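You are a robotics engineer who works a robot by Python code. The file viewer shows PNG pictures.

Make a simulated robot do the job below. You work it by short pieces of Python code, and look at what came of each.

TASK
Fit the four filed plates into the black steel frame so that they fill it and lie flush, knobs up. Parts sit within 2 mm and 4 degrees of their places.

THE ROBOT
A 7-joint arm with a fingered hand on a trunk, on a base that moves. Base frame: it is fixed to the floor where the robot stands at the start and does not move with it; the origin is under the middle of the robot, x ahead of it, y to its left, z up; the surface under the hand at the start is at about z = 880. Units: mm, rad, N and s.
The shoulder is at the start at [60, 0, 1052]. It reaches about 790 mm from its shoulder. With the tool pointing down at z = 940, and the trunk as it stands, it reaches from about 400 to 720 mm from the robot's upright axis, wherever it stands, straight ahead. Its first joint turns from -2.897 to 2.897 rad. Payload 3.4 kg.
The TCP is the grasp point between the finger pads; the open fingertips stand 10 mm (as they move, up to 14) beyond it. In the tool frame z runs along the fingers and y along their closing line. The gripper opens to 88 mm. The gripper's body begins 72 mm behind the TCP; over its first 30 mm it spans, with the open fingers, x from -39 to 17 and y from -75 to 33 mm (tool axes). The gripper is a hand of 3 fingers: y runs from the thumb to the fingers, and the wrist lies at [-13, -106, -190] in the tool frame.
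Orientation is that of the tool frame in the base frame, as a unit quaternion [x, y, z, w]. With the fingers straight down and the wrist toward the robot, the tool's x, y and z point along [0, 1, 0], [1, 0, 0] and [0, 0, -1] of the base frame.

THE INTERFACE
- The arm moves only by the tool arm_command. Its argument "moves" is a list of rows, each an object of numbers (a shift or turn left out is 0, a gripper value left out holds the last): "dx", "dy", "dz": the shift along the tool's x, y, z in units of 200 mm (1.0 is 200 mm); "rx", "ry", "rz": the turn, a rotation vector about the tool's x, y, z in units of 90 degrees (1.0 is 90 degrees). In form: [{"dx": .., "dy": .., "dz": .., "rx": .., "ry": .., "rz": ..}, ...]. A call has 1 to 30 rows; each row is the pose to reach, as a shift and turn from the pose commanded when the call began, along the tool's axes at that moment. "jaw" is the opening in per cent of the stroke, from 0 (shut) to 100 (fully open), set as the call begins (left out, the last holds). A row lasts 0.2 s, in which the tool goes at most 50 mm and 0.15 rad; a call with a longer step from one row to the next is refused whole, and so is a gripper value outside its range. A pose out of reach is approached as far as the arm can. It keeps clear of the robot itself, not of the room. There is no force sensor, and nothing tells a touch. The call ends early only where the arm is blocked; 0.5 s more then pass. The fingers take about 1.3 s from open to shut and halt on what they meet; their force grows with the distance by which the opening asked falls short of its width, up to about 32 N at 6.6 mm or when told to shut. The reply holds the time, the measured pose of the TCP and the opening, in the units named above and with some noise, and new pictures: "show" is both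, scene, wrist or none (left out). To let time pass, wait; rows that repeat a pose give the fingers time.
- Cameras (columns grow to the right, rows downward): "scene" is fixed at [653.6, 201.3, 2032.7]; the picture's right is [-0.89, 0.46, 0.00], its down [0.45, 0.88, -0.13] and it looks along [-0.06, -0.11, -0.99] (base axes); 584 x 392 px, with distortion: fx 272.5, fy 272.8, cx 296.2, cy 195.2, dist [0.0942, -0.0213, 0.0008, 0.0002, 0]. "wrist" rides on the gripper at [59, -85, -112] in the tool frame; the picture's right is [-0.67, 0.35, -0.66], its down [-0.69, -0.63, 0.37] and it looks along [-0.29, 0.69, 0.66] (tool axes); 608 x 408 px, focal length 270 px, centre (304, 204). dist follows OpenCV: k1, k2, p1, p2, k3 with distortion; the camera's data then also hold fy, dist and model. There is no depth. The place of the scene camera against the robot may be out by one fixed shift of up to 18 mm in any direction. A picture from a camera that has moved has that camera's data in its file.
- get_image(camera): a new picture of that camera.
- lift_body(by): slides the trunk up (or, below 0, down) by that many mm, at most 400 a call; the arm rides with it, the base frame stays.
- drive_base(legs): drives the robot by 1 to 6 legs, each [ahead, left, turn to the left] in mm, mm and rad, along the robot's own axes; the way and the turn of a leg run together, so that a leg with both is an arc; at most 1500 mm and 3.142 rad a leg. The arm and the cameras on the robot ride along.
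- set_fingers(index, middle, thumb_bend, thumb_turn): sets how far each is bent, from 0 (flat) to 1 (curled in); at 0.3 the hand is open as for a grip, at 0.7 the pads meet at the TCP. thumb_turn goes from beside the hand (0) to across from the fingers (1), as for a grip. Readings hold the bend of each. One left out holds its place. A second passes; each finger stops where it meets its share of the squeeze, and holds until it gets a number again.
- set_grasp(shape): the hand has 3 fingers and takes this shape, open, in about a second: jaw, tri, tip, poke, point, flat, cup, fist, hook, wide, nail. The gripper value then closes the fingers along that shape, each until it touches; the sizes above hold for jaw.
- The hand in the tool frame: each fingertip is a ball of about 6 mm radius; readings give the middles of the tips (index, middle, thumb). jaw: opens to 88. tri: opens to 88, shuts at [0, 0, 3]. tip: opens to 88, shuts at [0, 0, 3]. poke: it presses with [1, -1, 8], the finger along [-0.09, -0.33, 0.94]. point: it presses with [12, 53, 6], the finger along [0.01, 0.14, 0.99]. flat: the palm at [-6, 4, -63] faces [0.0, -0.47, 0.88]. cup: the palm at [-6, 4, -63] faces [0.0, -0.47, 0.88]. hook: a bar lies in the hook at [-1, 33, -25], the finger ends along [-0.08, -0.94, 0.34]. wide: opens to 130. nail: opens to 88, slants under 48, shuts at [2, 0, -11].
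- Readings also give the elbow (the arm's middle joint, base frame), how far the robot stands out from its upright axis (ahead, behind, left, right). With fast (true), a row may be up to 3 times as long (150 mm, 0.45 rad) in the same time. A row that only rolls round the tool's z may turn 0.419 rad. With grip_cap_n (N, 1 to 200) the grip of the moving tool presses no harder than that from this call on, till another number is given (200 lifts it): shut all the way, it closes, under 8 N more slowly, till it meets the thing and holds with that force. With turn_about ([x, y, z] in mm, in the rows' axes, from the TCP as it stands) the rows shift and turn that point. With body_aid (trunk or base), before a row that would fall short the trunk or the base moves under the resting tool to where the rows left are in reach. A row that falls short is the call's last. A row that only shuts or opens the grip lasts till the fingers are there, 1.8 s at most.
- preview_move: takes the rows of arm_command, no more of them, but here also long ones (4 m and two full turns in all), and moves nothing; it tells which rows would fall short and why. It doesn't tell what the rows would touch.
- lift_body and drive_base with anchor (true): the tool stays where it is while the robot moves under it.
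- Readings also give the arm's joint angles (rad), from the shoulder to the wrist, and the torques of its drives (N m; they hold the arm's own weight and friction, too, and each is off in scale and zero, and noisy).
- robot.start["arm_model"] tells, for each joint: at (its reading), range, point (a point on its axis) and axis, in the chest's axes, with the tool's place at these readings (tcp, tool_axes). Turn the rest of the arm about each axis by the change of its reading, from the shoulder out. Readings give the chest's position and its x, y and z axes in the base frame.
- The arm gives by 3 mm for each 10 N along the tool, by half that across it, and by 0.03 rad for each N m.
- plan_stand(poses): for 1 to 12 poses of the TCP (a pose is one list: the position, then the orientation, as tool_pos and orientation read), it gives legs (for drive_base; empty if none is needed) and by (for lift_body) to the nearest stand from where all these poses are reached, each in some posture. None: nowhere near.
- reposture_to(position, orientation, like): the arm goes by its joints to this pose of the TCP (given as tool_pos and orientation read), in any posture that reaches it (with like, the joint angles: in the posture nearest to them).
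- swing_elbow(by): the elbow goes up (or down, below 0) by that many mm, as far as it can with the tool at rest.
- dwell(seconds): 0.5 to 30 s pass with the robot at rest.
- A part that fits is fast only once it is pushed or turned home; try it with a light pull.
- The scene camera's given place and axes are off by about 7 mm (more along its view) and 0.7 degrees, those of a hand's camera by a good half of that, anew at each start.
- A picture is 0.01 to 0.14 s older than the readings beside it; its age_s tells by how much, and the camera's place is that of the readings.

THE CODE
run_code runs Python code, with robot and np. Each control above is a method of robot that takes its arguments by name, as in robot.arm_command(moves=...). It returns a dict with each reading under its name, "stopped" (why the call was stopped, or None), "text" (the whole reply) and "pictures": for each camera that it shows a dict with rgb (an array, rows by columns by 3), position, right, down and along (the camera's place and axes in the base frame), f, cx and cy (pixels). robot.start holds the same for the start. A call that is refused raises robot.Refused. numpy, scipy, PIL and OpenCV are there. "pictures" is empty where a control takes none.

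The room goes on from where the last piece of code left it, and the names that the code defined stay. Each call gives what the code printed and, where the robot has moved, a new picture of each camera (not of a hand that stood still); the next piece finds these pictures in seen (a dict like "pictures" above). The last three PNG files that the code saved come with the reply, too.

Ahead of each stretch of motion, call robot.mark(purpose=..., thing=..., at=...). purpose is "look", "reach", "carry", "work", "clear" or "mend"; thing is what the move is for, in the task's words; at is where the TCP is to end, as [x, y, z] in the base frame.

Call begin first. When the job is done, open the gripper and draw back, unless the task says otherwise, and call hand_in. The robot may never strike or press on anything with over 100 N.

Request:
begin()

```text
The code runs in /workdir/runs/start0.
time_s: 0.0
tool_pos: [449.1, 122.3, 1182.3]
orientation: [0.707, 0.707, 0.0, 0.0]
width: 87.6
shape: jaw
bend: [0.3, 0.3, 0.3, 0.97]
fingertips: [[3.5, 49.2, 1.7], [-8.7, 49.6, 3.8], [0.0, -50.5, 1.2]]
joint angles: [-0.271, -0.145, 0.084, 1.641, -0.232, 1.042, 0.414]
joint torques: [-0.31, -4.0, -0.14, -7.36, -0.1, -0.4, 0.07]
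elbow: [59.4, 2.7, 1316.7]
trunk travel left (down, up): [-525.0, 65.0]
robot x, y, heading: [-2.1, 1.7, -0.002]
stands out: [513.0, 245.0, 237.0, 236.0]
chest position: [0.1, 0.2, 1050.8]
chest axes: [[1.0, 0.0, 0.0005], [0.0, 1.0, -0.0007], [-0.0005, 0.0007, 1.0]]
at 0 s; pictures: scene, wrist
```

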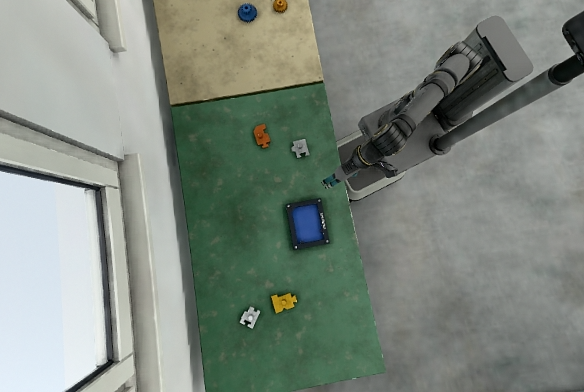

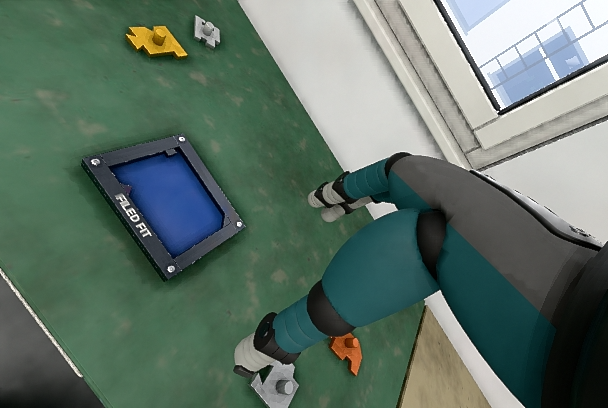

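```python
from PIL import Image
import cv2
print(robot.start.keys())
for k,v in robot.start.items():
    if k!='pictures': print(k, v)
for c,p in robot.start['pictures'].items():
    print(c, {k:v for k,v in p.items() if k!='rgb'})
S0=robot.start['pictures']['scene']; W0=robot.start['pictures']['wrist']
def crop(p,x0,y0,x1,y1,s,name):
    im=p['rgb'] if isinstance(p,dict) else p
    c=im[y0:y1,x0:x1]
    c=cv2.resize(c,None,fx=s,fy=s,interpolation=cv2.INTER_CUBIC)
    Image.fromarray(c).save(name)
crop(S0,220,100,360,345,5,'s.png')
crop(W0,0,0,608,408,2,'w.png')
```

```text
dict_keys(['stopped', 'text', 'time_s', 'tool_pos', 'orientation', 'width', 'shape', 'bend', 'fingertips', 'joint angles', 'joint torques', 'elbow', 'trunk travel left (down, up)', 'robot x, y, heading', 'stands out', 'chest position', 'chest axes', 'pictures', 'arm_model'])
stopped None
text time_s: 0.0
tool_pos: [449.1, 122.3, 1182.3]
orientation: [0.707, 0.707, 0.0, 0.0]
width: 87.6
shape: jaw
bend: [0.3, 0.3, 0.3, 0.97]
fingertips: [[3.5, 49.2, 1.7], [-8.7, 49.6, 3.8], [0.0, -50.5, 1.2]]
joint angles: [-0.271, -0.145, 0.084, 1.641, -0.232, 1.042, 0.414]
joint torques: [-0.31, -4.0, -0.14, -7.36, -0.1, -0.4, 0.07]
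elbow: [59.4, 2.7, 1316.7]
trunk travel left (down, up): [-525.0, 65.0]
robot x, y, heading: [-2.1, 1.7, -0.002]
stands out: [513.0, 245.0, 237.0, 236.0]
chest position: [0.1, 0.2, 1050.8]
chest axes: [[1.0, 0.0, 0.0005], [0.0, 1.0, -0.0007], [-0.0005, 0.0007, 1.0]]
time_s 0.0
tool_pos [449.1, 122.3, 1182.3]
orientation [0.707, 0.707, 0.0, 0.0]
width 87.6
shape jaw
bend [0.3, 0.3, 0.3, 0.97]
fingertips [[3.5, 49.2, 1.7], [-8.7, 49.6, 3.8], [0.0, -50.5, 1.2]]
joint angles [-0.271, -0.145, 0.084, 1.641, -0.232, 1.042, 0.414]
joint torques [-0.31, -4.0, -0.14, -7.36, -0.1, -0.4, 0.07]
elbow [59.4, 2.7, 1316.7]
trunk travel left (down, up) [-525.0, 65.0]
robot x, y, heading [-2.1, 1.7, -0.002]
stands out [513.0, 245.0, 237.0, 236.0]
chest position [0.1, 0.2, 1050.8]
chest axes [[1.0, 0.0, 0.0005], [0.0, 1.0, -0.0007], [-0.0005, 0.0007, 1.0]]
arm_model {'at': [-0.2707, -0.14486, 0.08447, 1.64131, -0.23248, 1.04266, 0.41312], 'range': [[-2.86234, 2.86234], [-1.46608, 2.05949], [-2.56563, 2.56563], [0.03491, 2.56563], [-2.86234, 2.86234], [-2.00713, 2.00713], [-3.00197, 3.00197]], 'point': [[60.5, -0.6, -153.2], [60.6, -0.7, 0.3], [49.7, -3.8, 77.6], [56.3, 0.9, 262.9], [146.7, 34.8, 304.4], [344.2, 108.1, 319.9], [386.3, 108.1, 263.9]], 'axis': [[-0.0005, 0.0007, -1.0], [-0.2674, 0.9636, 0.0008], [-0.1385, -0.0393, 0.9896], [-0.3468, 0.9379, -0.0113], [0.9351, 0.3467, 0.0734], [-0.3208, 0.9161, -0.2407], [0.6014, 0.0006, -0.799]], 'slides': [False, False, False, False, False, False, False], 'tcp': [450.0, 120.9, 130.0], 'tool_axes': [[0.0, 1.0, 0.0008], [1.0, 0.0, -0.0005], [-0.0005, 0.0008, -1.0]]}
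scene {'position': array([ 653.6,  201.3, 2032.7]), 'right': array([-0.8903,  0.4554,  0.    ]), 'down': array([ 0.4518,  0.8832, -0.1258]), 'along': array([-0.0573, -0.112 , -0.9921]), 'f': 272.5, 'cx': 296.2, 'cy': 195.2, 'fy': 272.8, 'dist': array([ 0.0942, -0.0213,  0.0008,  0.0002,  0.    ]), 'model': 'radial', 'age_s': 0.059}
wrist {'position': array([ 364.3,  181.5, 1293.9]), 'right': array([ 0.3481, -0.6694,  0.6564]), 'down': array([-0.6297, -0.6857, -0.3652]), 'along': array([ 0.6944, -0.2861, -0.6602]), 'f': 269.5, 'cx': 304.0, 'cy': 204.0, 'age_s': 0.031}
at 0 s; pictures: s.png, w.png
```

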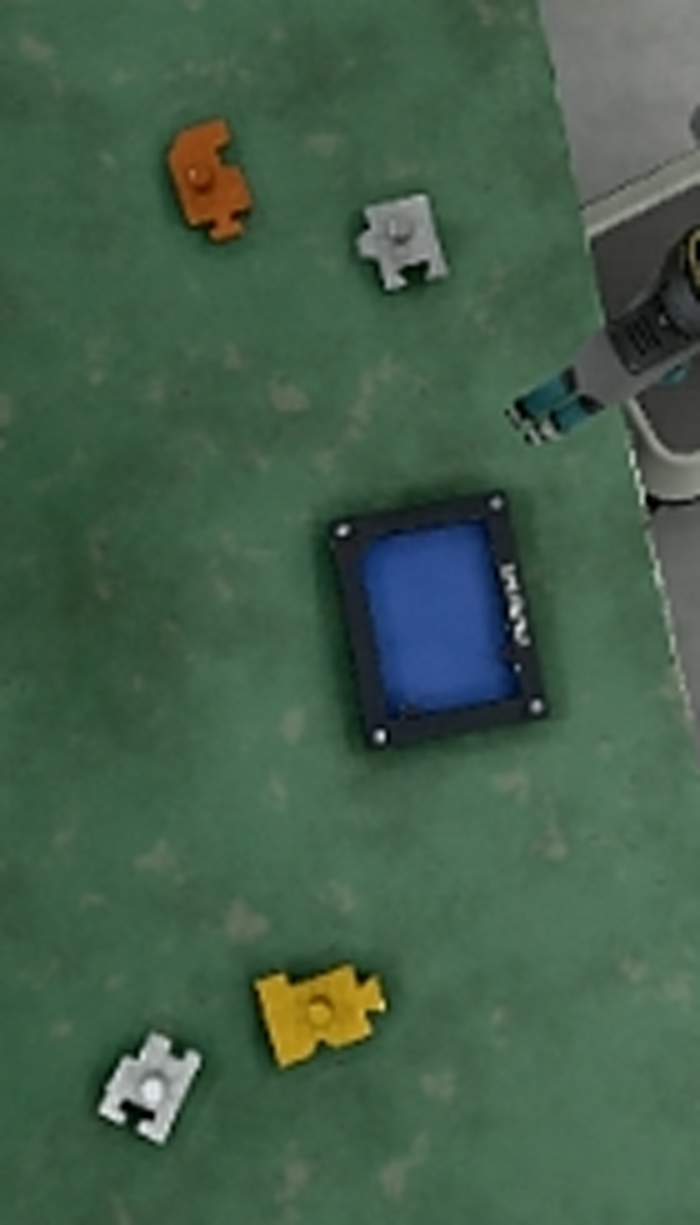

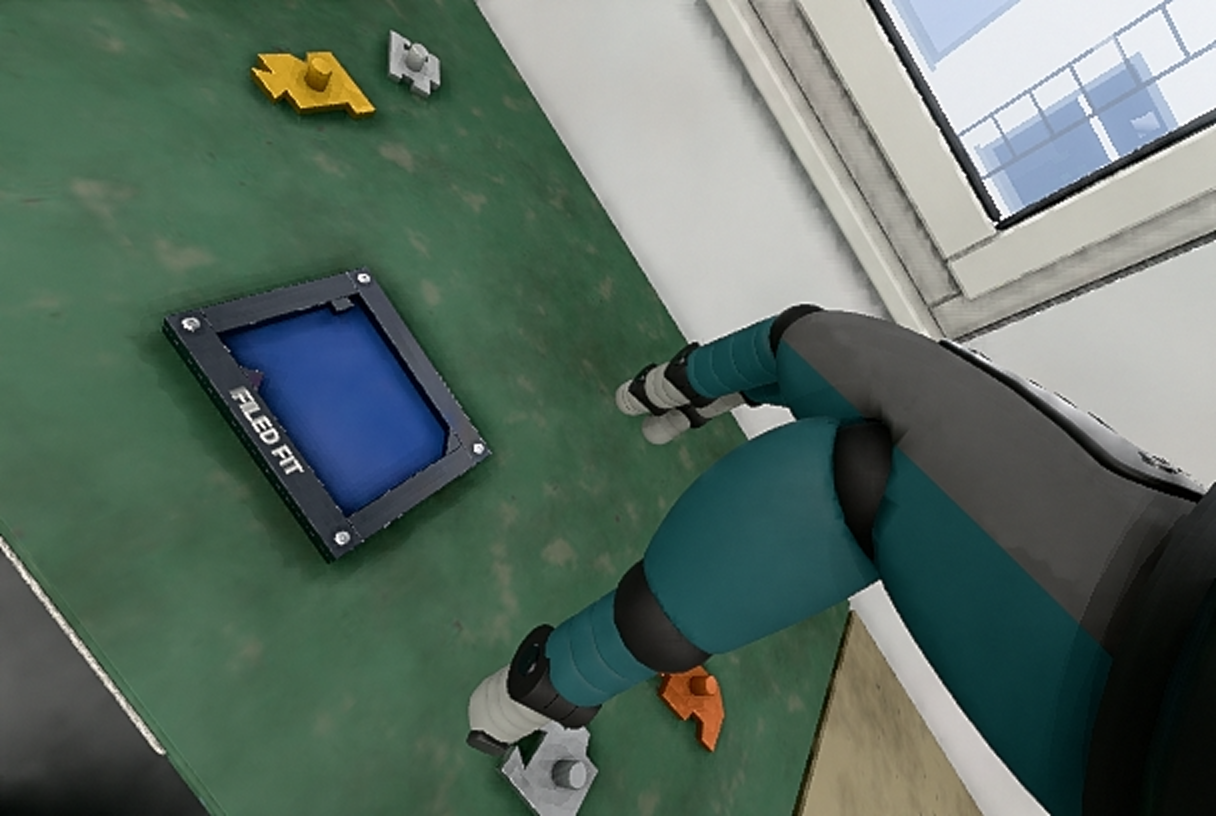

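```python
from scipy.spatial.transform import Rotation as Rot
from scipy.optimize import least_squares
def avgpic(cam,n=8):
    ps=[robot.get_image(camera=cam) for _ in range(n)]
    p=dict(ps[-1]['pictures'][cam])
    p['rgb']=np.mean([q['pictures'][cam]['rgb'].astype(np.float32) for q in ps],0).clip(0,255).round().astype(np.uint8)
    for k in ['position','right','down','along']:
        p[k]=np.mean([q['pictures'][cam][k] for q in ps],0)
    p['all']=[{k:v for k,v in q.items() if k not in('pictures','text')} for q in ps]
    return p
def proj(p,P):
    P=np.asarray(P,float); d=P-p['position']
    x=d@p['right'];y=d@p['down'];z=d@p['along']
    x=x/z;y=y/z
    if 'dist' in p:
        k1,k2,p1,p2,k3=p['dist']; r2=x*x+y*y
        g=1+k1*r2+k2*r2**2+k3*r2**3
        x,y=x*g+2*p1*x*y+p2*(r2+2*x*x), y*g+p1*(r2+2*y*y)+2*p2*x*y
    return np.stack([p['cx']+p['f']*x,p['cy']+p.get('fy',p['f'])*y],-1)
def ray(p,uv):
    uv=np.asarray(uv,float)
    x=(uv[...,0]-p['cx'])/p['f'];y=(uv[...,1]-p['cy'])/p.get('fy',p['f'])
    if 'dist' in p:
        k1,k2,p1,p2,k3=p['dist'];x0,y0=x.copy(),y.copy()
        for _ in range(20):
            r2=x*x+y*y;g=1+k1*r2+k2*r2**2+k3*r2**3
            x,y=(x0-2*p1*x*y-p2*(r2+2*x*x))/g,(y0-p1*(r2+2*y*y)-2*p2*x*y)/g
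    return x[...,None]*p['right']+y[...,None]*p['down']+p['along']
def back(p,uv,z):
    d=ray(p,uv); t=(z-p['position'][2])/d[...,2]
    return p['position']+t[...,None]*d
def ortho(p,c,half,z,s=4):
    # image: up = +x , left = +y
    n=int(2*half*s); a=(np.arange(n)+.5)/s-half
    X=c[0]-a[:,None]+0*a[None,:];Y=c[1]-a[None,:]+0*a[:,None]
    uv=proj(p,np.stack([X,Y,X*0+z],-1)).astype(np.float32)
    return cv2.remap(p['rgb'],uv[...,0],uv[...,1],cv2.INTER_CUBIC)
def grid(im,c,half,s,step=20):
    im=im.copy()
    for g in np.arange(np.ceil((c[0]-half)/step)*step,c[0]+half,step):
        r=int((c[0]+half-g)*s); cv2.line(im,(0,r),(8,r),(255,255,255),1); cv2.putText(im,str(int(g)),(9,r+4),0,.35,(255,255,255),1)
    for g in np.arange(np.ceil((c[1]-half)/step)*step,c[1]+half,step):
        r=int((c[1]+half-g)*s); cv2.line(im,(r,0),(r,8),(255,255,255),1); cv2.putText(im,str(int(g)),(r-10,20),0,.35,(255,255,255),1)
    return im
S1=avgpic('scene',12); W1=avgpic('wrist',12)
for n,uv in dict(orange=(260,135),grey=(300,146.5),yellow=(284,302),white=(250.4,317.5),frame=(308,224)).items():
    print(n,back(S1,np.array(uv),900))
print([a['tool_pos'] for a in W1['all']],[a['orientation'] for a in W1['all']])
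print(W1['position'],W1['right'],W1['down'],W1['along'])
a=grid(ortho(S1,(600,180),450,888,1.3),(600,180),450,1.3,50); Image.fromarray(a).save('a.png')
a=grid(ortho(W1,(600,180),450,888,1.3),(600,180),450,1.3,50); Image.fromarray(a).save('b.png')
```

```text
orange [ 607.97835826 -228.53755266  900.        ]
grey [ 478.23998817 -105.83250003  900.        ]
yellow [823.78064266 428.4267991  900.        ]
white [964.88035313 418.54149419 900.        ]
frame [599.3284625  202.19262422 900.        ]
Traceback (most recent call last):
  File "code2", line 49, in <module>
    print([a['tool_pos'] for a in W1['all']],[a['orientation'] for a in W1['all']])
           ~^^^^^^^^^^^^
KeyError: 'tool_pos'
at 0 s; pictures: none, as the robot has not moved
```

```python
print(W1['all'][0])
print(W1['position'],W1['right'],W1['down'],W1['along'])
a=grid(ortho(S1,(650,150),450,888,1.1),(650,150),450,1.1,50); Image.fromarray(a).save('a.png')
a=grid(ortho(W1,(650,150),450,888,1.1),(650,150),450,1.1,50); Image.fromarray(a).save('b.png')
for i in range(4):
    q=robot.get_image(camera='wrist')['pictures']['wrist']; print(q['position'],q['right'],q['along'])
```

```text
{'stopped': None, 'taken': ''}
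[ 364.3  181.5 1293.9] [ 0.3481 -0.6694  0.6564] [-0.6297 -0.6857 -0.3652] [ 0.6944 -0.2861 -0.6602]
[ 364.3  181.5 1293.9] [ 0.3481 -0.6694  0.6564] [ 0.6944 -0.2861 -0.6602]
[ 364.3  181.5 1293.9] [ 0.3481 -0.6694  0.6564] [ 0.6944 -0.2861 -0.6602]
[ 364.3  181.5 1293.9] [ 0.3481 -0.6694  0.6564] [ 0.6944 -0.2861 -0.6602]
[ 364.3  181.5 1293.9] [ 0.3481 -0.6694  0.6564] [ 0.6944 -0.2861 -0.6602]
at 0 s; pictures: a.png, b.png
```

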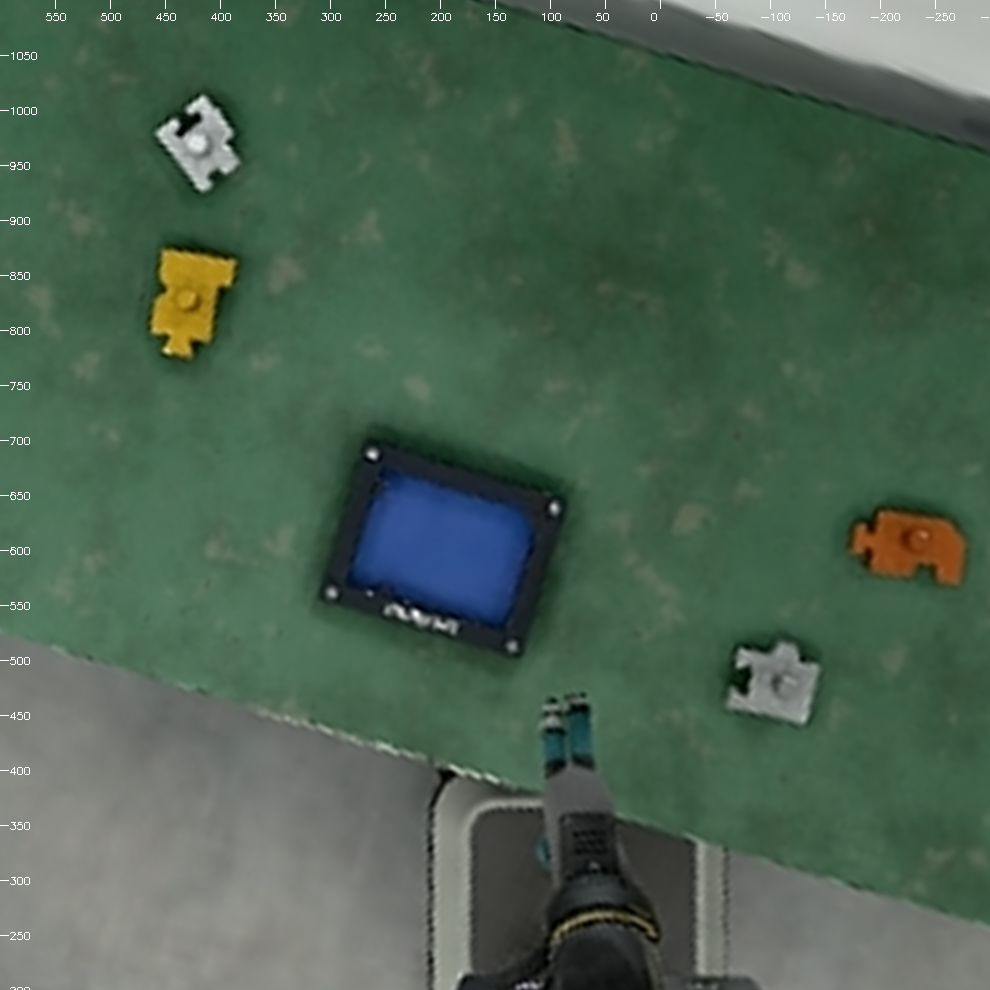

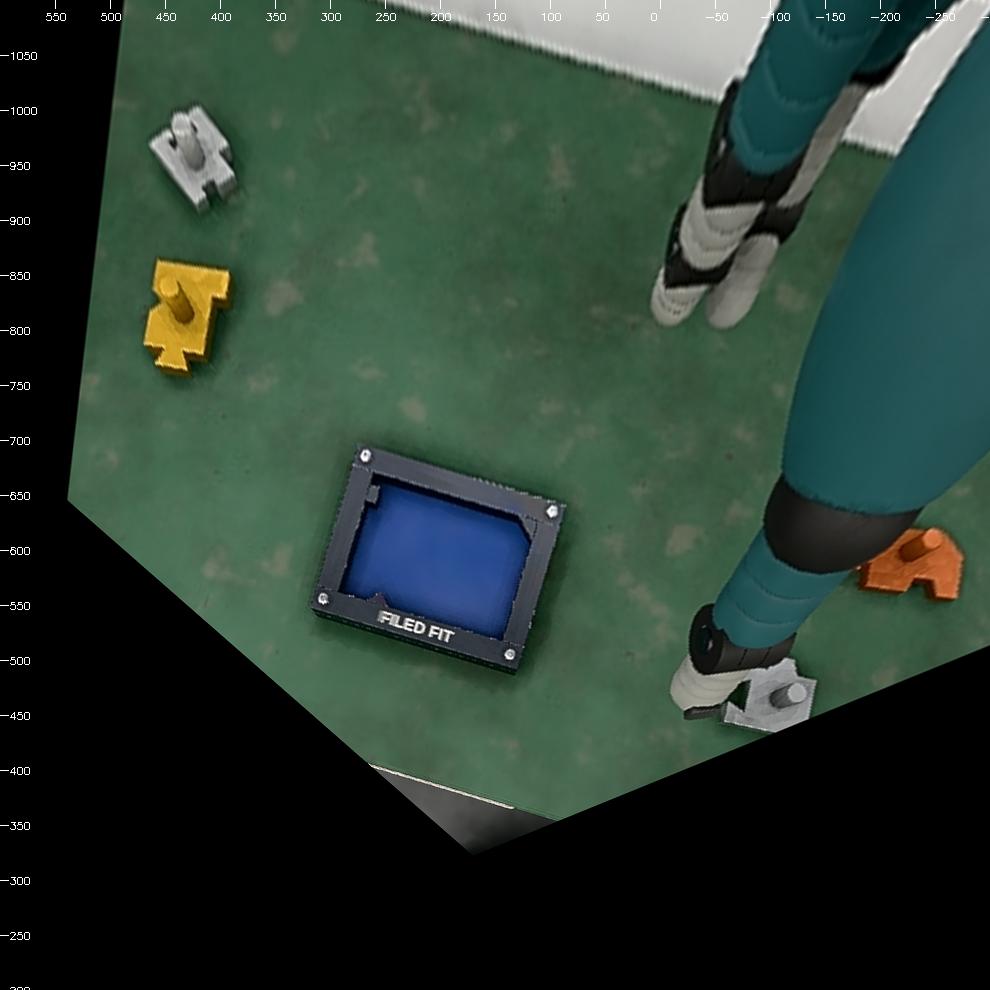

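```python
C=dict(orange=(605,-228),grey=(478,-105),yellow=(822,428),white=(965,420))
r1=np.hstack([grid(ortho(S1,c,65,888,3),c,65,3) for c in C.values()])
r2=np.hstack([grid(ortho(W1,c,65,888,3),c,65,3) for c in C.values()])
Image.fromarray(np.vstack([r1,r2])).save('a.png')
c=(595,200)
Image.fromarray(np.hstack([grid(ortho(S1,c,125,892,3),c,125,3),grid(ortho(W1,c,125,892,3),c,125,3)])).save('b.png')
crop(W1,70,120,260,290,6,'c.png')
```

```text
at 0 s; pictures: a.png, b.png, c.png
```

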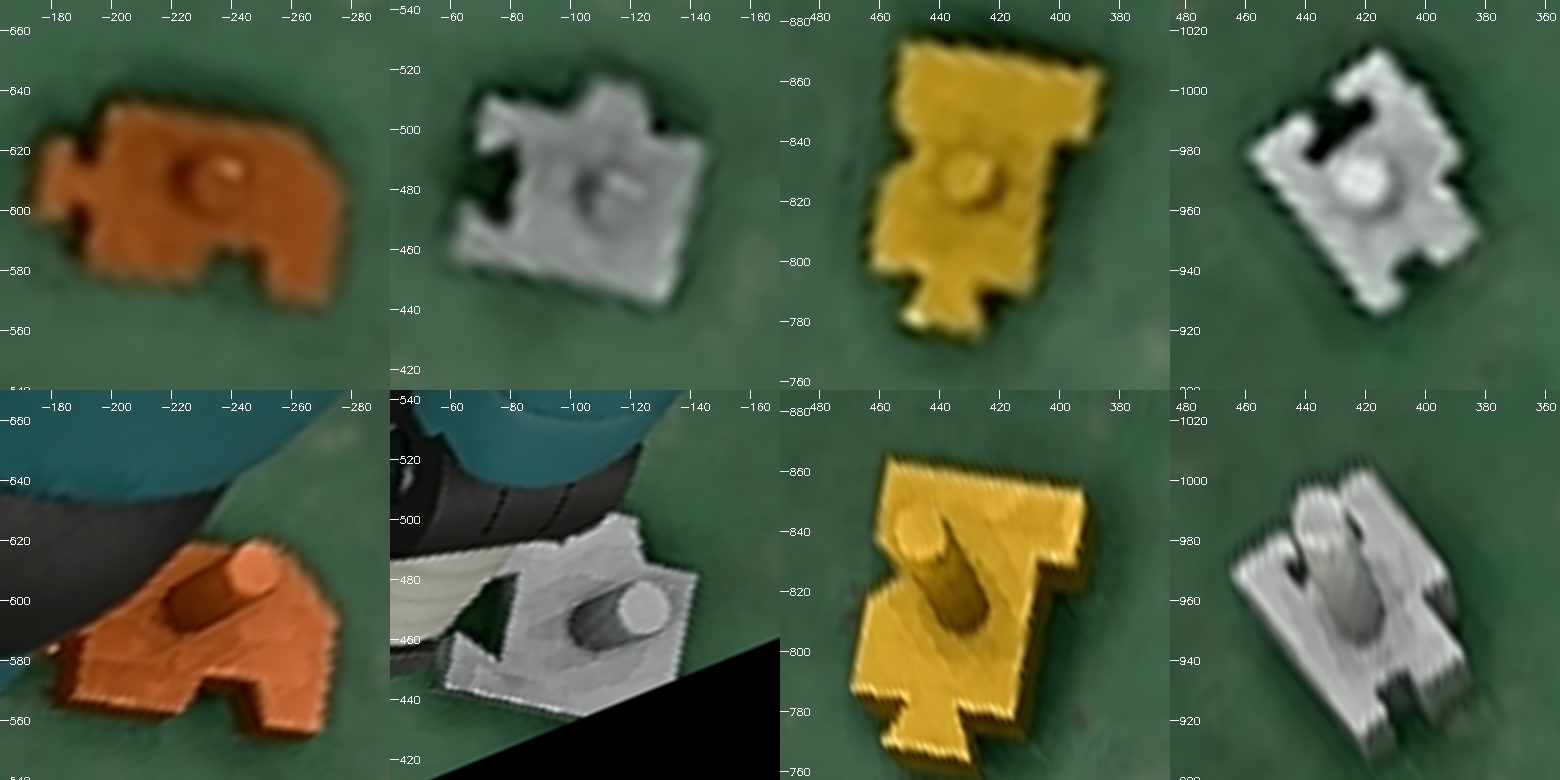

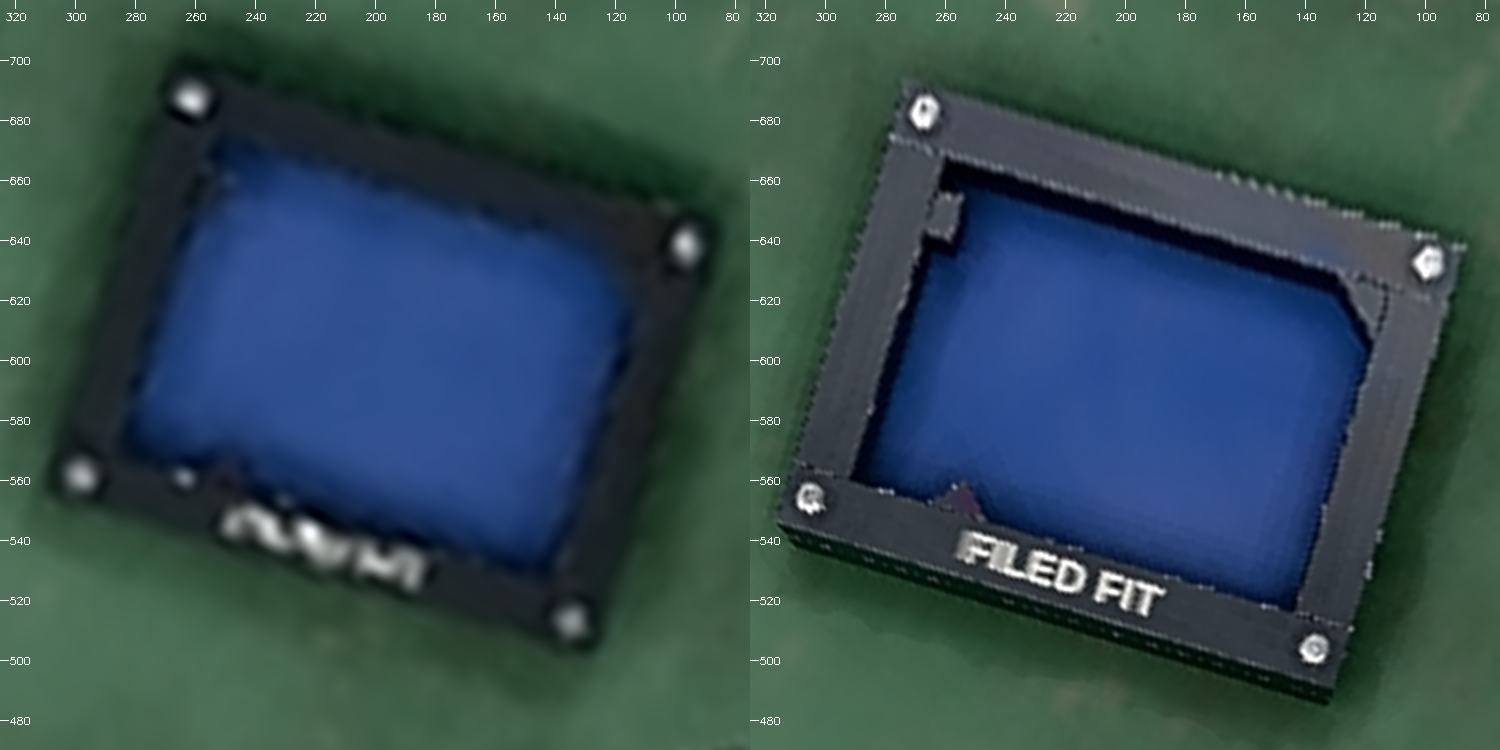

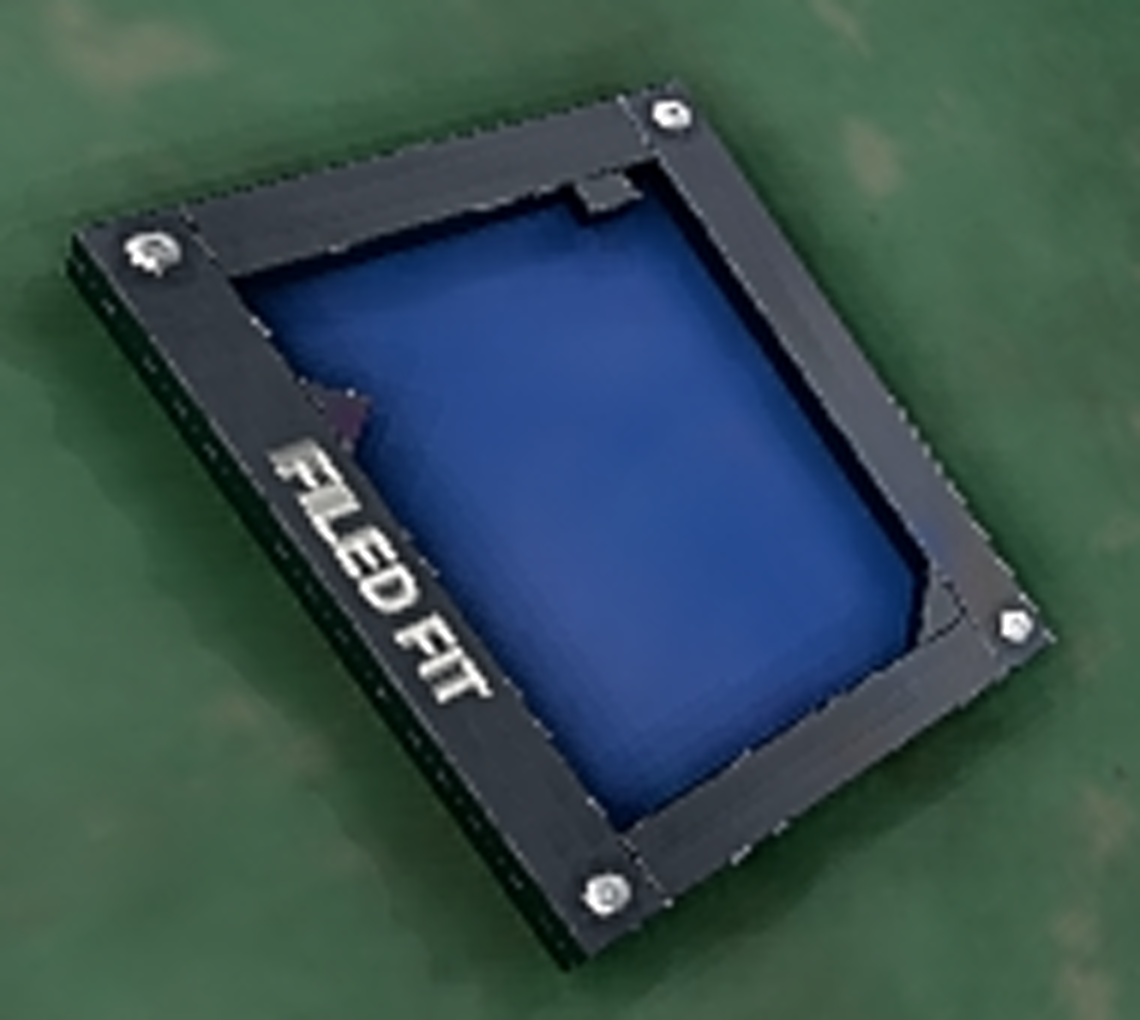

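```python
R0=np.array([[0,1,0],[1,0,0],[0,0,-1.]])
def Rz(d): return Rot.from_euler('z',d,degrees=True).as_matrix()
def Ryaw(d): return Rz(d)@R0
def pose(p,yaw): return list(map(float,p))+list(Rot.from_matrix(Ryaw(yaw)).as_quat())
def ps(l):
    r=robot.plan_stand(poses=l); print(r['text'])
ps([pose((478,-105,905),0),pose((605,-228,905),0),pose((560,170,905),-5),pose((610,155,905),-7)])
ps([pose((965,420,905),-16)])
ps([pose((965,420,905),14),pose((632,225,905),-129)])
ps([pose((965,420,905),14),pose((632,225,905),-129),pose((822,428,905),-76),pose((580,243,905),7)])
crop(S1,300,0,584,392,3,'a.png')
a=grid(ortho(S1,(500,400),900,880,.55),(500,400),900,.55,100); Image.fromarray(a).save('b.png')
```

```text
legs: [[75.0, 0.0, 0.0]]
by: 0.0
legs: [[300.0, 525.0, 0.0], [0.0, 0.0, -0.262]]
by: -100.0
legs: [[300.0, 525.0, 0.0], [0.0, 0.0, -0.262]]
by: -100.0
legs: [[300.0, 525.0, 0.0], [0.0, 0.0, -0.262]]
by: -100.0
at 0 s; pictures: scene, wrist, a.png, b.png
```

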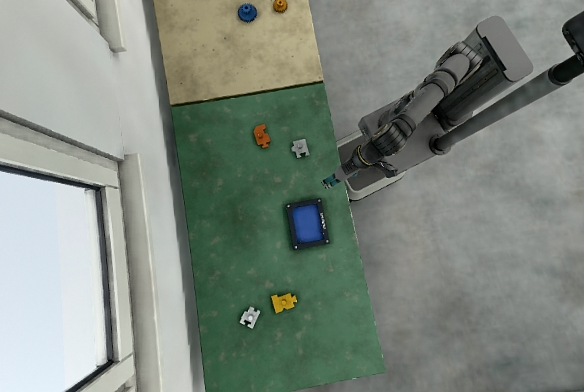

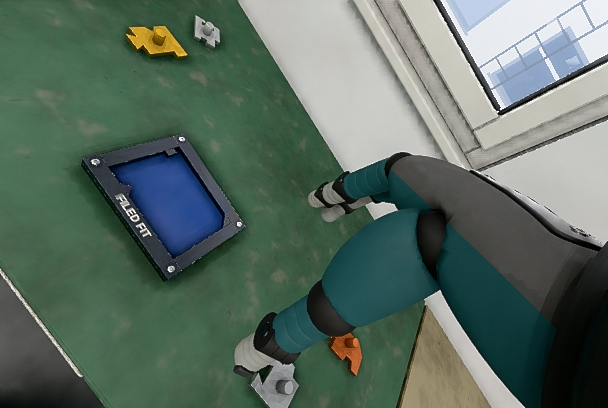

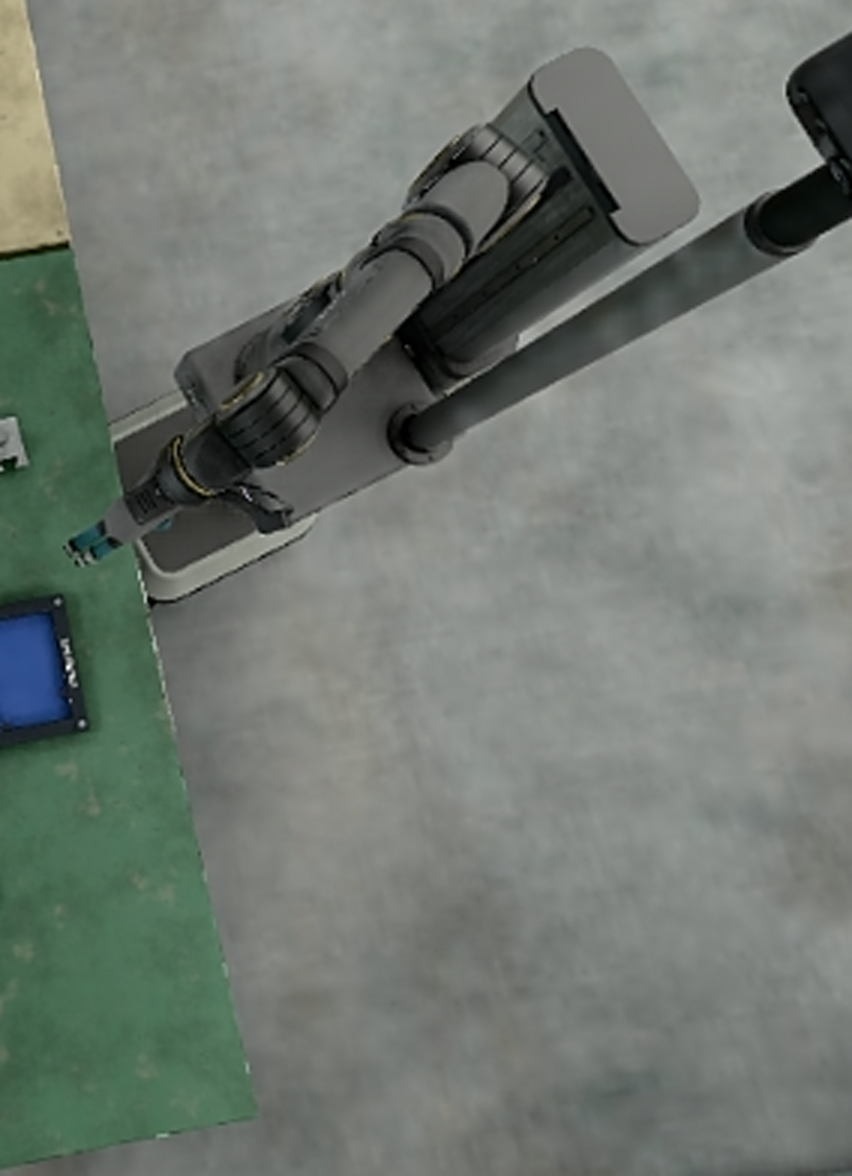

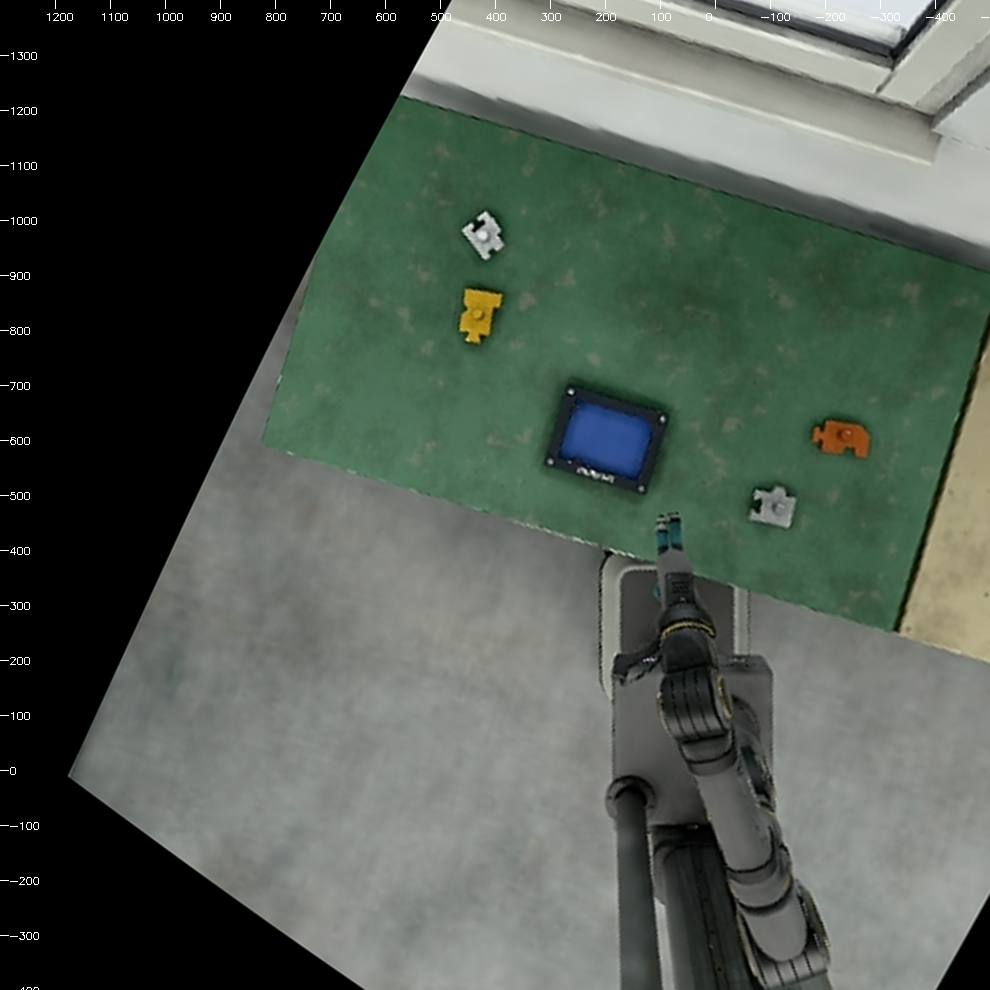

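```python
from scipy.spatial.transform import Slerp
class St: pass
st=St(); st.P=np.array([450.0,121.0,1181.0]); st.R=R0.copy()
LOG=[]; VIEWS=[]
def torows(poses):
    rows=[]
    for P,R in poses:
        d=st.R.T@(np.asarray(P)-st.P)/200; r=Rot.from_matrix(st.R.T@R).as_rotvec()/(np.pi/2)
        rows.append(dict(zip(['dx','dy','dz','rx','ry','rz'],map(float,list(d)+list(r)))))
    return rows
def prev(l,show=True):
    r=robot.preview_move(moves=torows([(p,Ryaw(y)) for p,y in l]))
    if show: print(r['text'])
    return r
prev([((478,-105,1000),0),((478,-105,905),0),((478,-105,960),0),((550,170,960),-5),((550,170,905),-5),((550,170,960),-5),((605,-228,960),0),((605,-228,905),0),((605,-228,960),0),((610,155,960),-7),((610,155,905),-7)])
AM=robot.start['arm_model']
def fk(q,ret=False):
    T=np.eye(4); pts=[]
    for i in range(7):
        a=np.array(AM['axis'][i]);a/=np.linalg.norm(a);p=np.array(AM['point'][i])
        pts.append(T[:3,:3]@p+T[:3,3])
        Ri=Rot.from_rotvec(a*(q[i]-AM['at'][i])).as_matrix()
        Ti=np.eye(4);Ti[:3,:3]=Ri;Ti[:3,3]=p-Ri@p
        T=T@Ti
    P=T[:3,:3]@np.array(AM['tcp'])+T[:3,3]; R=T[:3,:3]@np.array(AM['tool_axes']).T
    return (P,R,pts) if ret else (P,R)
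a=robot.get_image(camera='wrist')['pictures']['wrist']['rgb'].astype(float)
b=robot.get_image(camera='wrist')['pictures']['wrist']['rgb'].astype(float)
print('noise',(a-b).std())
print(fk(robot.start['joint angles']))
```

```text
every row is in reach
fingertips at the last pose, as now bent (base frame): [[659.0, 155.0, 904.0], [658.0, 141.0, 903.0], [560.0, 162.0, 905.0]]
noise 3.1932241035558344
(array([450.13279296, 121.00994333, 130.24703611]), array([[ 6.69293460e-04,  9.99999841e-01,  3.45819128e-04],
       [ 9.99997675e-01, -6.70452647e-04,  2.20028232e-03],
       [ 2.20051314e-03,  3.44344589e-04, -9.99997965e-01]]))
at 0 s; pictures: scene, wrist
```

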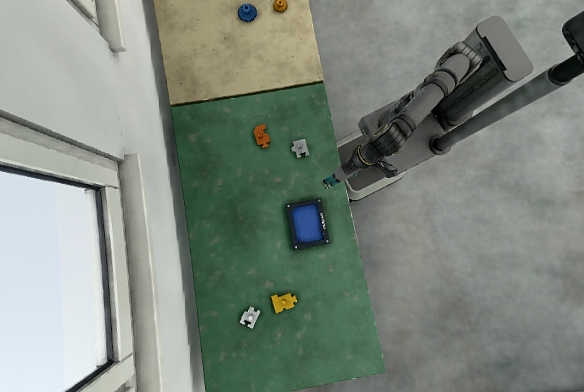

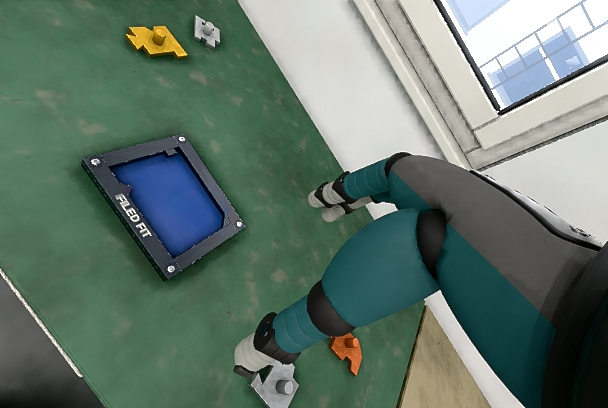

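```python
def path(wps,v=40.,w=0.12,ease=True,minrows=2):
    # wps: list of (P,R); dense polyline with rounded corners, eased ends
    Ps=[st.P]+[np.asarray(p,float) for p,_ in wps]; Rs=[st.R]+[r for _,r in wps]
    L=[max(np.linalg.norm(Ps[i+1]-Ps[i])/v,Rot.from_matrix(Rs[i].T@Rs[i+1]).magnitude()/w,1e-6) for i in range(len(wps))]
    s=np.r_[0,np.cumsum(L)]
    sl=Slerp(s,Rot.from_matrix(np.array(Rs)))
    n=max(minrows,int(np.ceil(s[-1]))+(2 if ease else 0))
    wt=np.ones(n)
    if ease and n>=4: wt[0]=.45;wt[-1]=.3;wt[1]=.85;wt[-2]=.7
    t=np.cumsum(wt)/wt.sum()*s[-1]; t[-1]=s[-1]
    return [(np.array([np.interp(x,s,np.array(Ps)[:,k]) for k in range(3)]),sl([min(x,s[-1])]).as_matrix()[0]) for x in t]
def send(poses,**kw):
    r=robot.arm_command(moves=torows(poses),**kw)
    st.P,st.R=np.array(poses[-1][0],float),poses[-1][1].copy()
    LOG.append((st.P.copy(),st.R.copy(),{k:v for k,v in r.items() if k!='pictures'}))
    Rm=Rot.from_quat(r['orientation']).as_matrix()
    print('t',r['time_s'],'stopped',r['stopped'],'cmd',st.P.round(1),'meas-cmd',(np.array(r['tool_pos'])-st.P).round(1),'rot',np.degrees(Rot.from_matrix(Rm@st.R.T).as_rotvec()).round(2),'w',r['width'])
    print('  q',r['joint angles'],'tq',r['joint torques'],'chest',r['chest position'])
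    st.last=r
    return r
def go(wps,v=40.,w=0.12,**kw): return send(path(wps,v,w),**kw)
def view(name,n=10):
    p=avgpic('wrist',n); p['name']=name; p['cmdP']=st.P.copy(); p['cmdR']=st.R.copy()
    p['rd']={k:v for k,v in st.last.items() if k!='pictures'}
    VIEWS.append(p); return p
st.last=robot.start
view('start')
robot.mark(purpose='reach',thing='grey plate',at=[472,-105,905])
r=go([((462,0,1060),Ryaw(0))])
print(r['text'])
V=view('way1'); crop(V,0,0,608,408,2,'a.png')
```

```text
t 1.9 stopped None cmd [ 462.    0. 1060.] meas-cmd [-0.2  1.4  1.8] rot [-0.08 -0.08  0.  ] w 87.7
  q [-0.18, -0.168, -0.197, 2.047, -0.03, 0.613, -0.007] tq [-0.12, -3.43, 0.02, -7.05, 0.02, -0.51, 0.06] chest [0.2, 0.0, 1050.8]
time_s: 1.9
tool_pos: [461.8, 1.4, 1061.8]
orientation: [0.707, 0.707, 0.0, 0.001]
width: 87.7
shape: jaw
bend: [0.3, 0.3, 0.3, 0.97]
fingertips: [[3.5, 49.2, 1.7], [-8.7, 49.6, 3.8], [0.0, -50.5, 1.2]]
joint angles: [-0.18, -0.168, -0.197, 2.047, -0.03, 0.613, -0.007]
joint torques: [-0.12, -3.43, 0.02, -7.05, 0.02, -0.51, 0.06]
elbow: [52.3, -9.5, 1313.8]
joints allow a turn about the tool's z of: [2.443, -2.269]
trunk travel left (down, up): [-525.0, 65.0]
robot x, y, heading: [-2.1, 1.7, -0.002]
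stands out: [526.0, 245.0, 237.0, 236.0]
chest position: [0.2, 0.0, 1050.8]
chest axes: [[1.0, 0.0, 0.0005], [0.0, 1.0, -0.0005], [-0.0005, 0.0005, 1.0]]
at 2 s; pictures: scene, wrist, a.png
```

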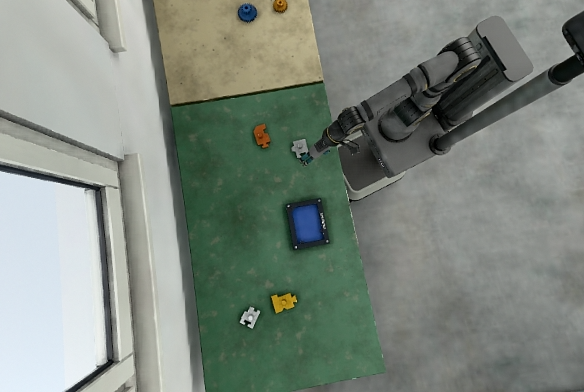

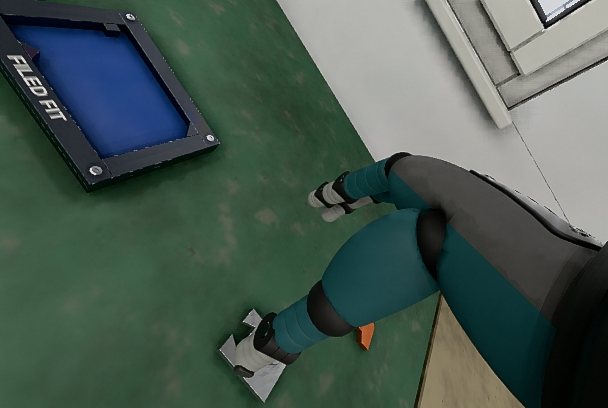

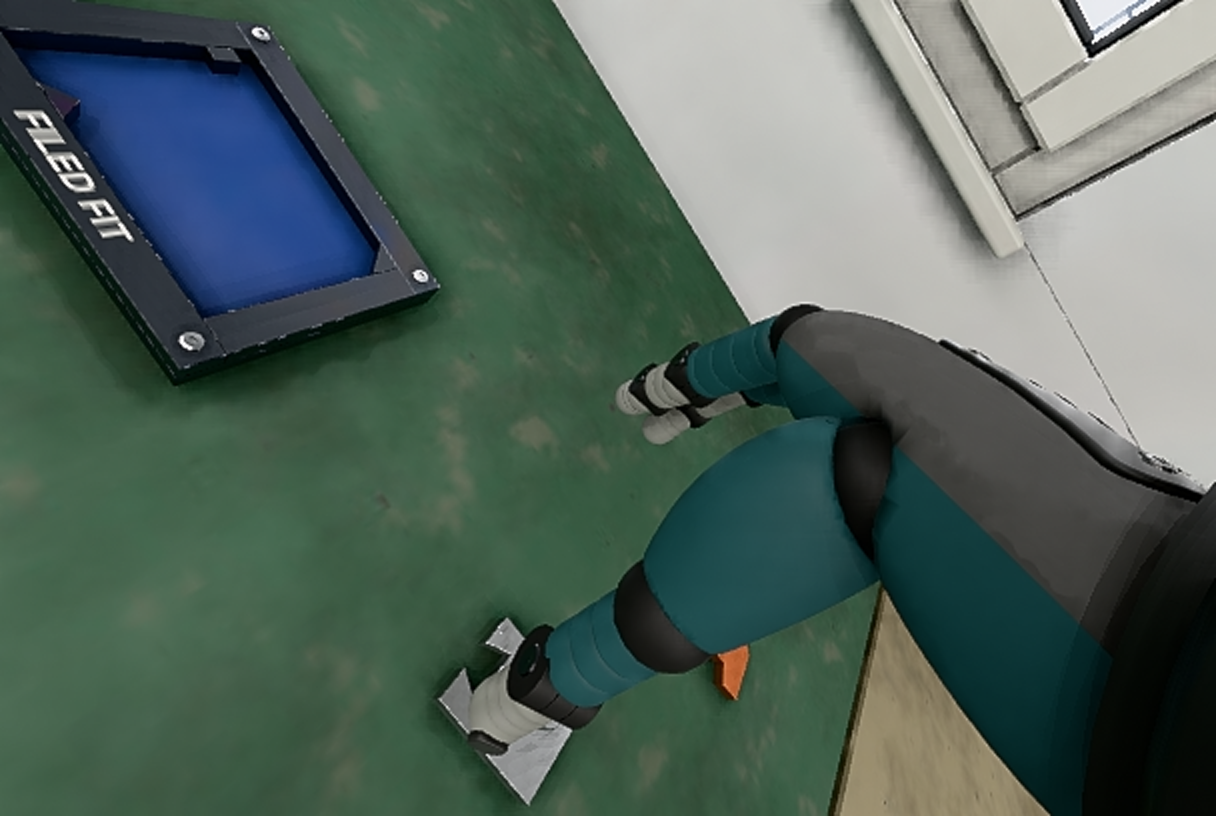

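```python
def tri(obs):
    A=np.zeros((3,3));b=np.zeros(3)
    for p,uv in obs:
        d=ray(p,np.array(uv,float));d/=np.linalg.norm(d);M=np.eye(3)-np.outer(d,d);A+=M;b+=M@p['position']
    X=np.linalg.solve(A,b); return X,[ (proj(p,X)-uv).round(2) for p,uv in obs]
def blob(p,uv,r=6,th=120):
    g=p['rgb'].astype(float).min(2); x,y=int(round(uv[0])),int(round(uv[1]))
    c=g[y-r:y+r+1,x-r:x+r+1]; m=(c>th).astype(np.uint8)
    h=cv2.convexHull(cv2.findNonZero(m)); M=cv2.moments(h); return np.array([M['m10']/M['m00']+x-r,M['m01']/M['m00']+y-r])
A,B=VIEWS[0],VIEWS[1]
for a,b in [((181.5,139),(130,17)),((239,224),(210,138)),((171,269),(95,171))]:
    print(tri([(A,blob(A,a)),(B,blob(B,b,8))]))
for z in (875,880,885):
    c=(600,60)
    a=ortho(A,c,160,z,1.5).astype(float);b=ortho(B,c,160,z,1.5).astype(float)
    ga=cv2.GaussianBlur(a[...,0],(0,0),1)-cv2.GaussianBlur(a[...,0],(0,0),8);gb=cv2.GaussianBlur(b[...,0],(0,0),1)-cv2.GaussianBlur(b[...,0],(0,0),8)
    t=ga[150:330,230:330].astype(np.float32); res=cv2.matchTemplate(gb[130:350,210:350].astype(np.float32),t,cv2.TM_CCOEFF_NORMED)
    _,m,_,l=cv2.minMaxLoc(res); print(z,m,(np.array(l)-20)/1.5)
```

```text
(array([670.03034906, 264.5741875 , 905.47405925]), [array([-1.14,  0.31]), array([ 1.61, -0.22])])
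(array([624.32575678, 101.25003352, 904.92088941]), [array([-0.96,  0.31]), array([ 1.28, -0.33])])
(array([496.93404085, 139.02305351, 907.89436782]), [array([-0.82,  0.53]), array([ 1.35, -0.6 ])])
875 0.9702181816101074 [-3.33333333  0.66666667]
880 0.9760879278182983 [-2.          1.33333333]
885 0.9759138822555542 [-0.66666667  2.66666667]
at 2 s; pictures: none, as the robot has not moved
```

```python
r=go([((466,-106,965),Ryaw(0))])
V=view('grey_above'); crop(V,150,190,380,380,5,'a.png')
c=(468,-105); Image.fromarray(grid(ortho(V,c,65,888,7),c,65,7,10)).save('b.png')
```

```text
t 3.7 stopped None cmd [ 466. -106.  965.] meas-cmd [-0.1 -0.6  0.8] rot [0. 0. 0.] w 87.7
  q [-0.103, 0.07, -0.496, 2.133, 0.681, 0.419, -0.935] tq [0.05, -4.5, -0.26, -6.76, 0.18, -0.3, 0.03] chest [0.3, -0.1, 1050.8]
at 4 s; pictures: scene, wrist, a.png, b.png
```

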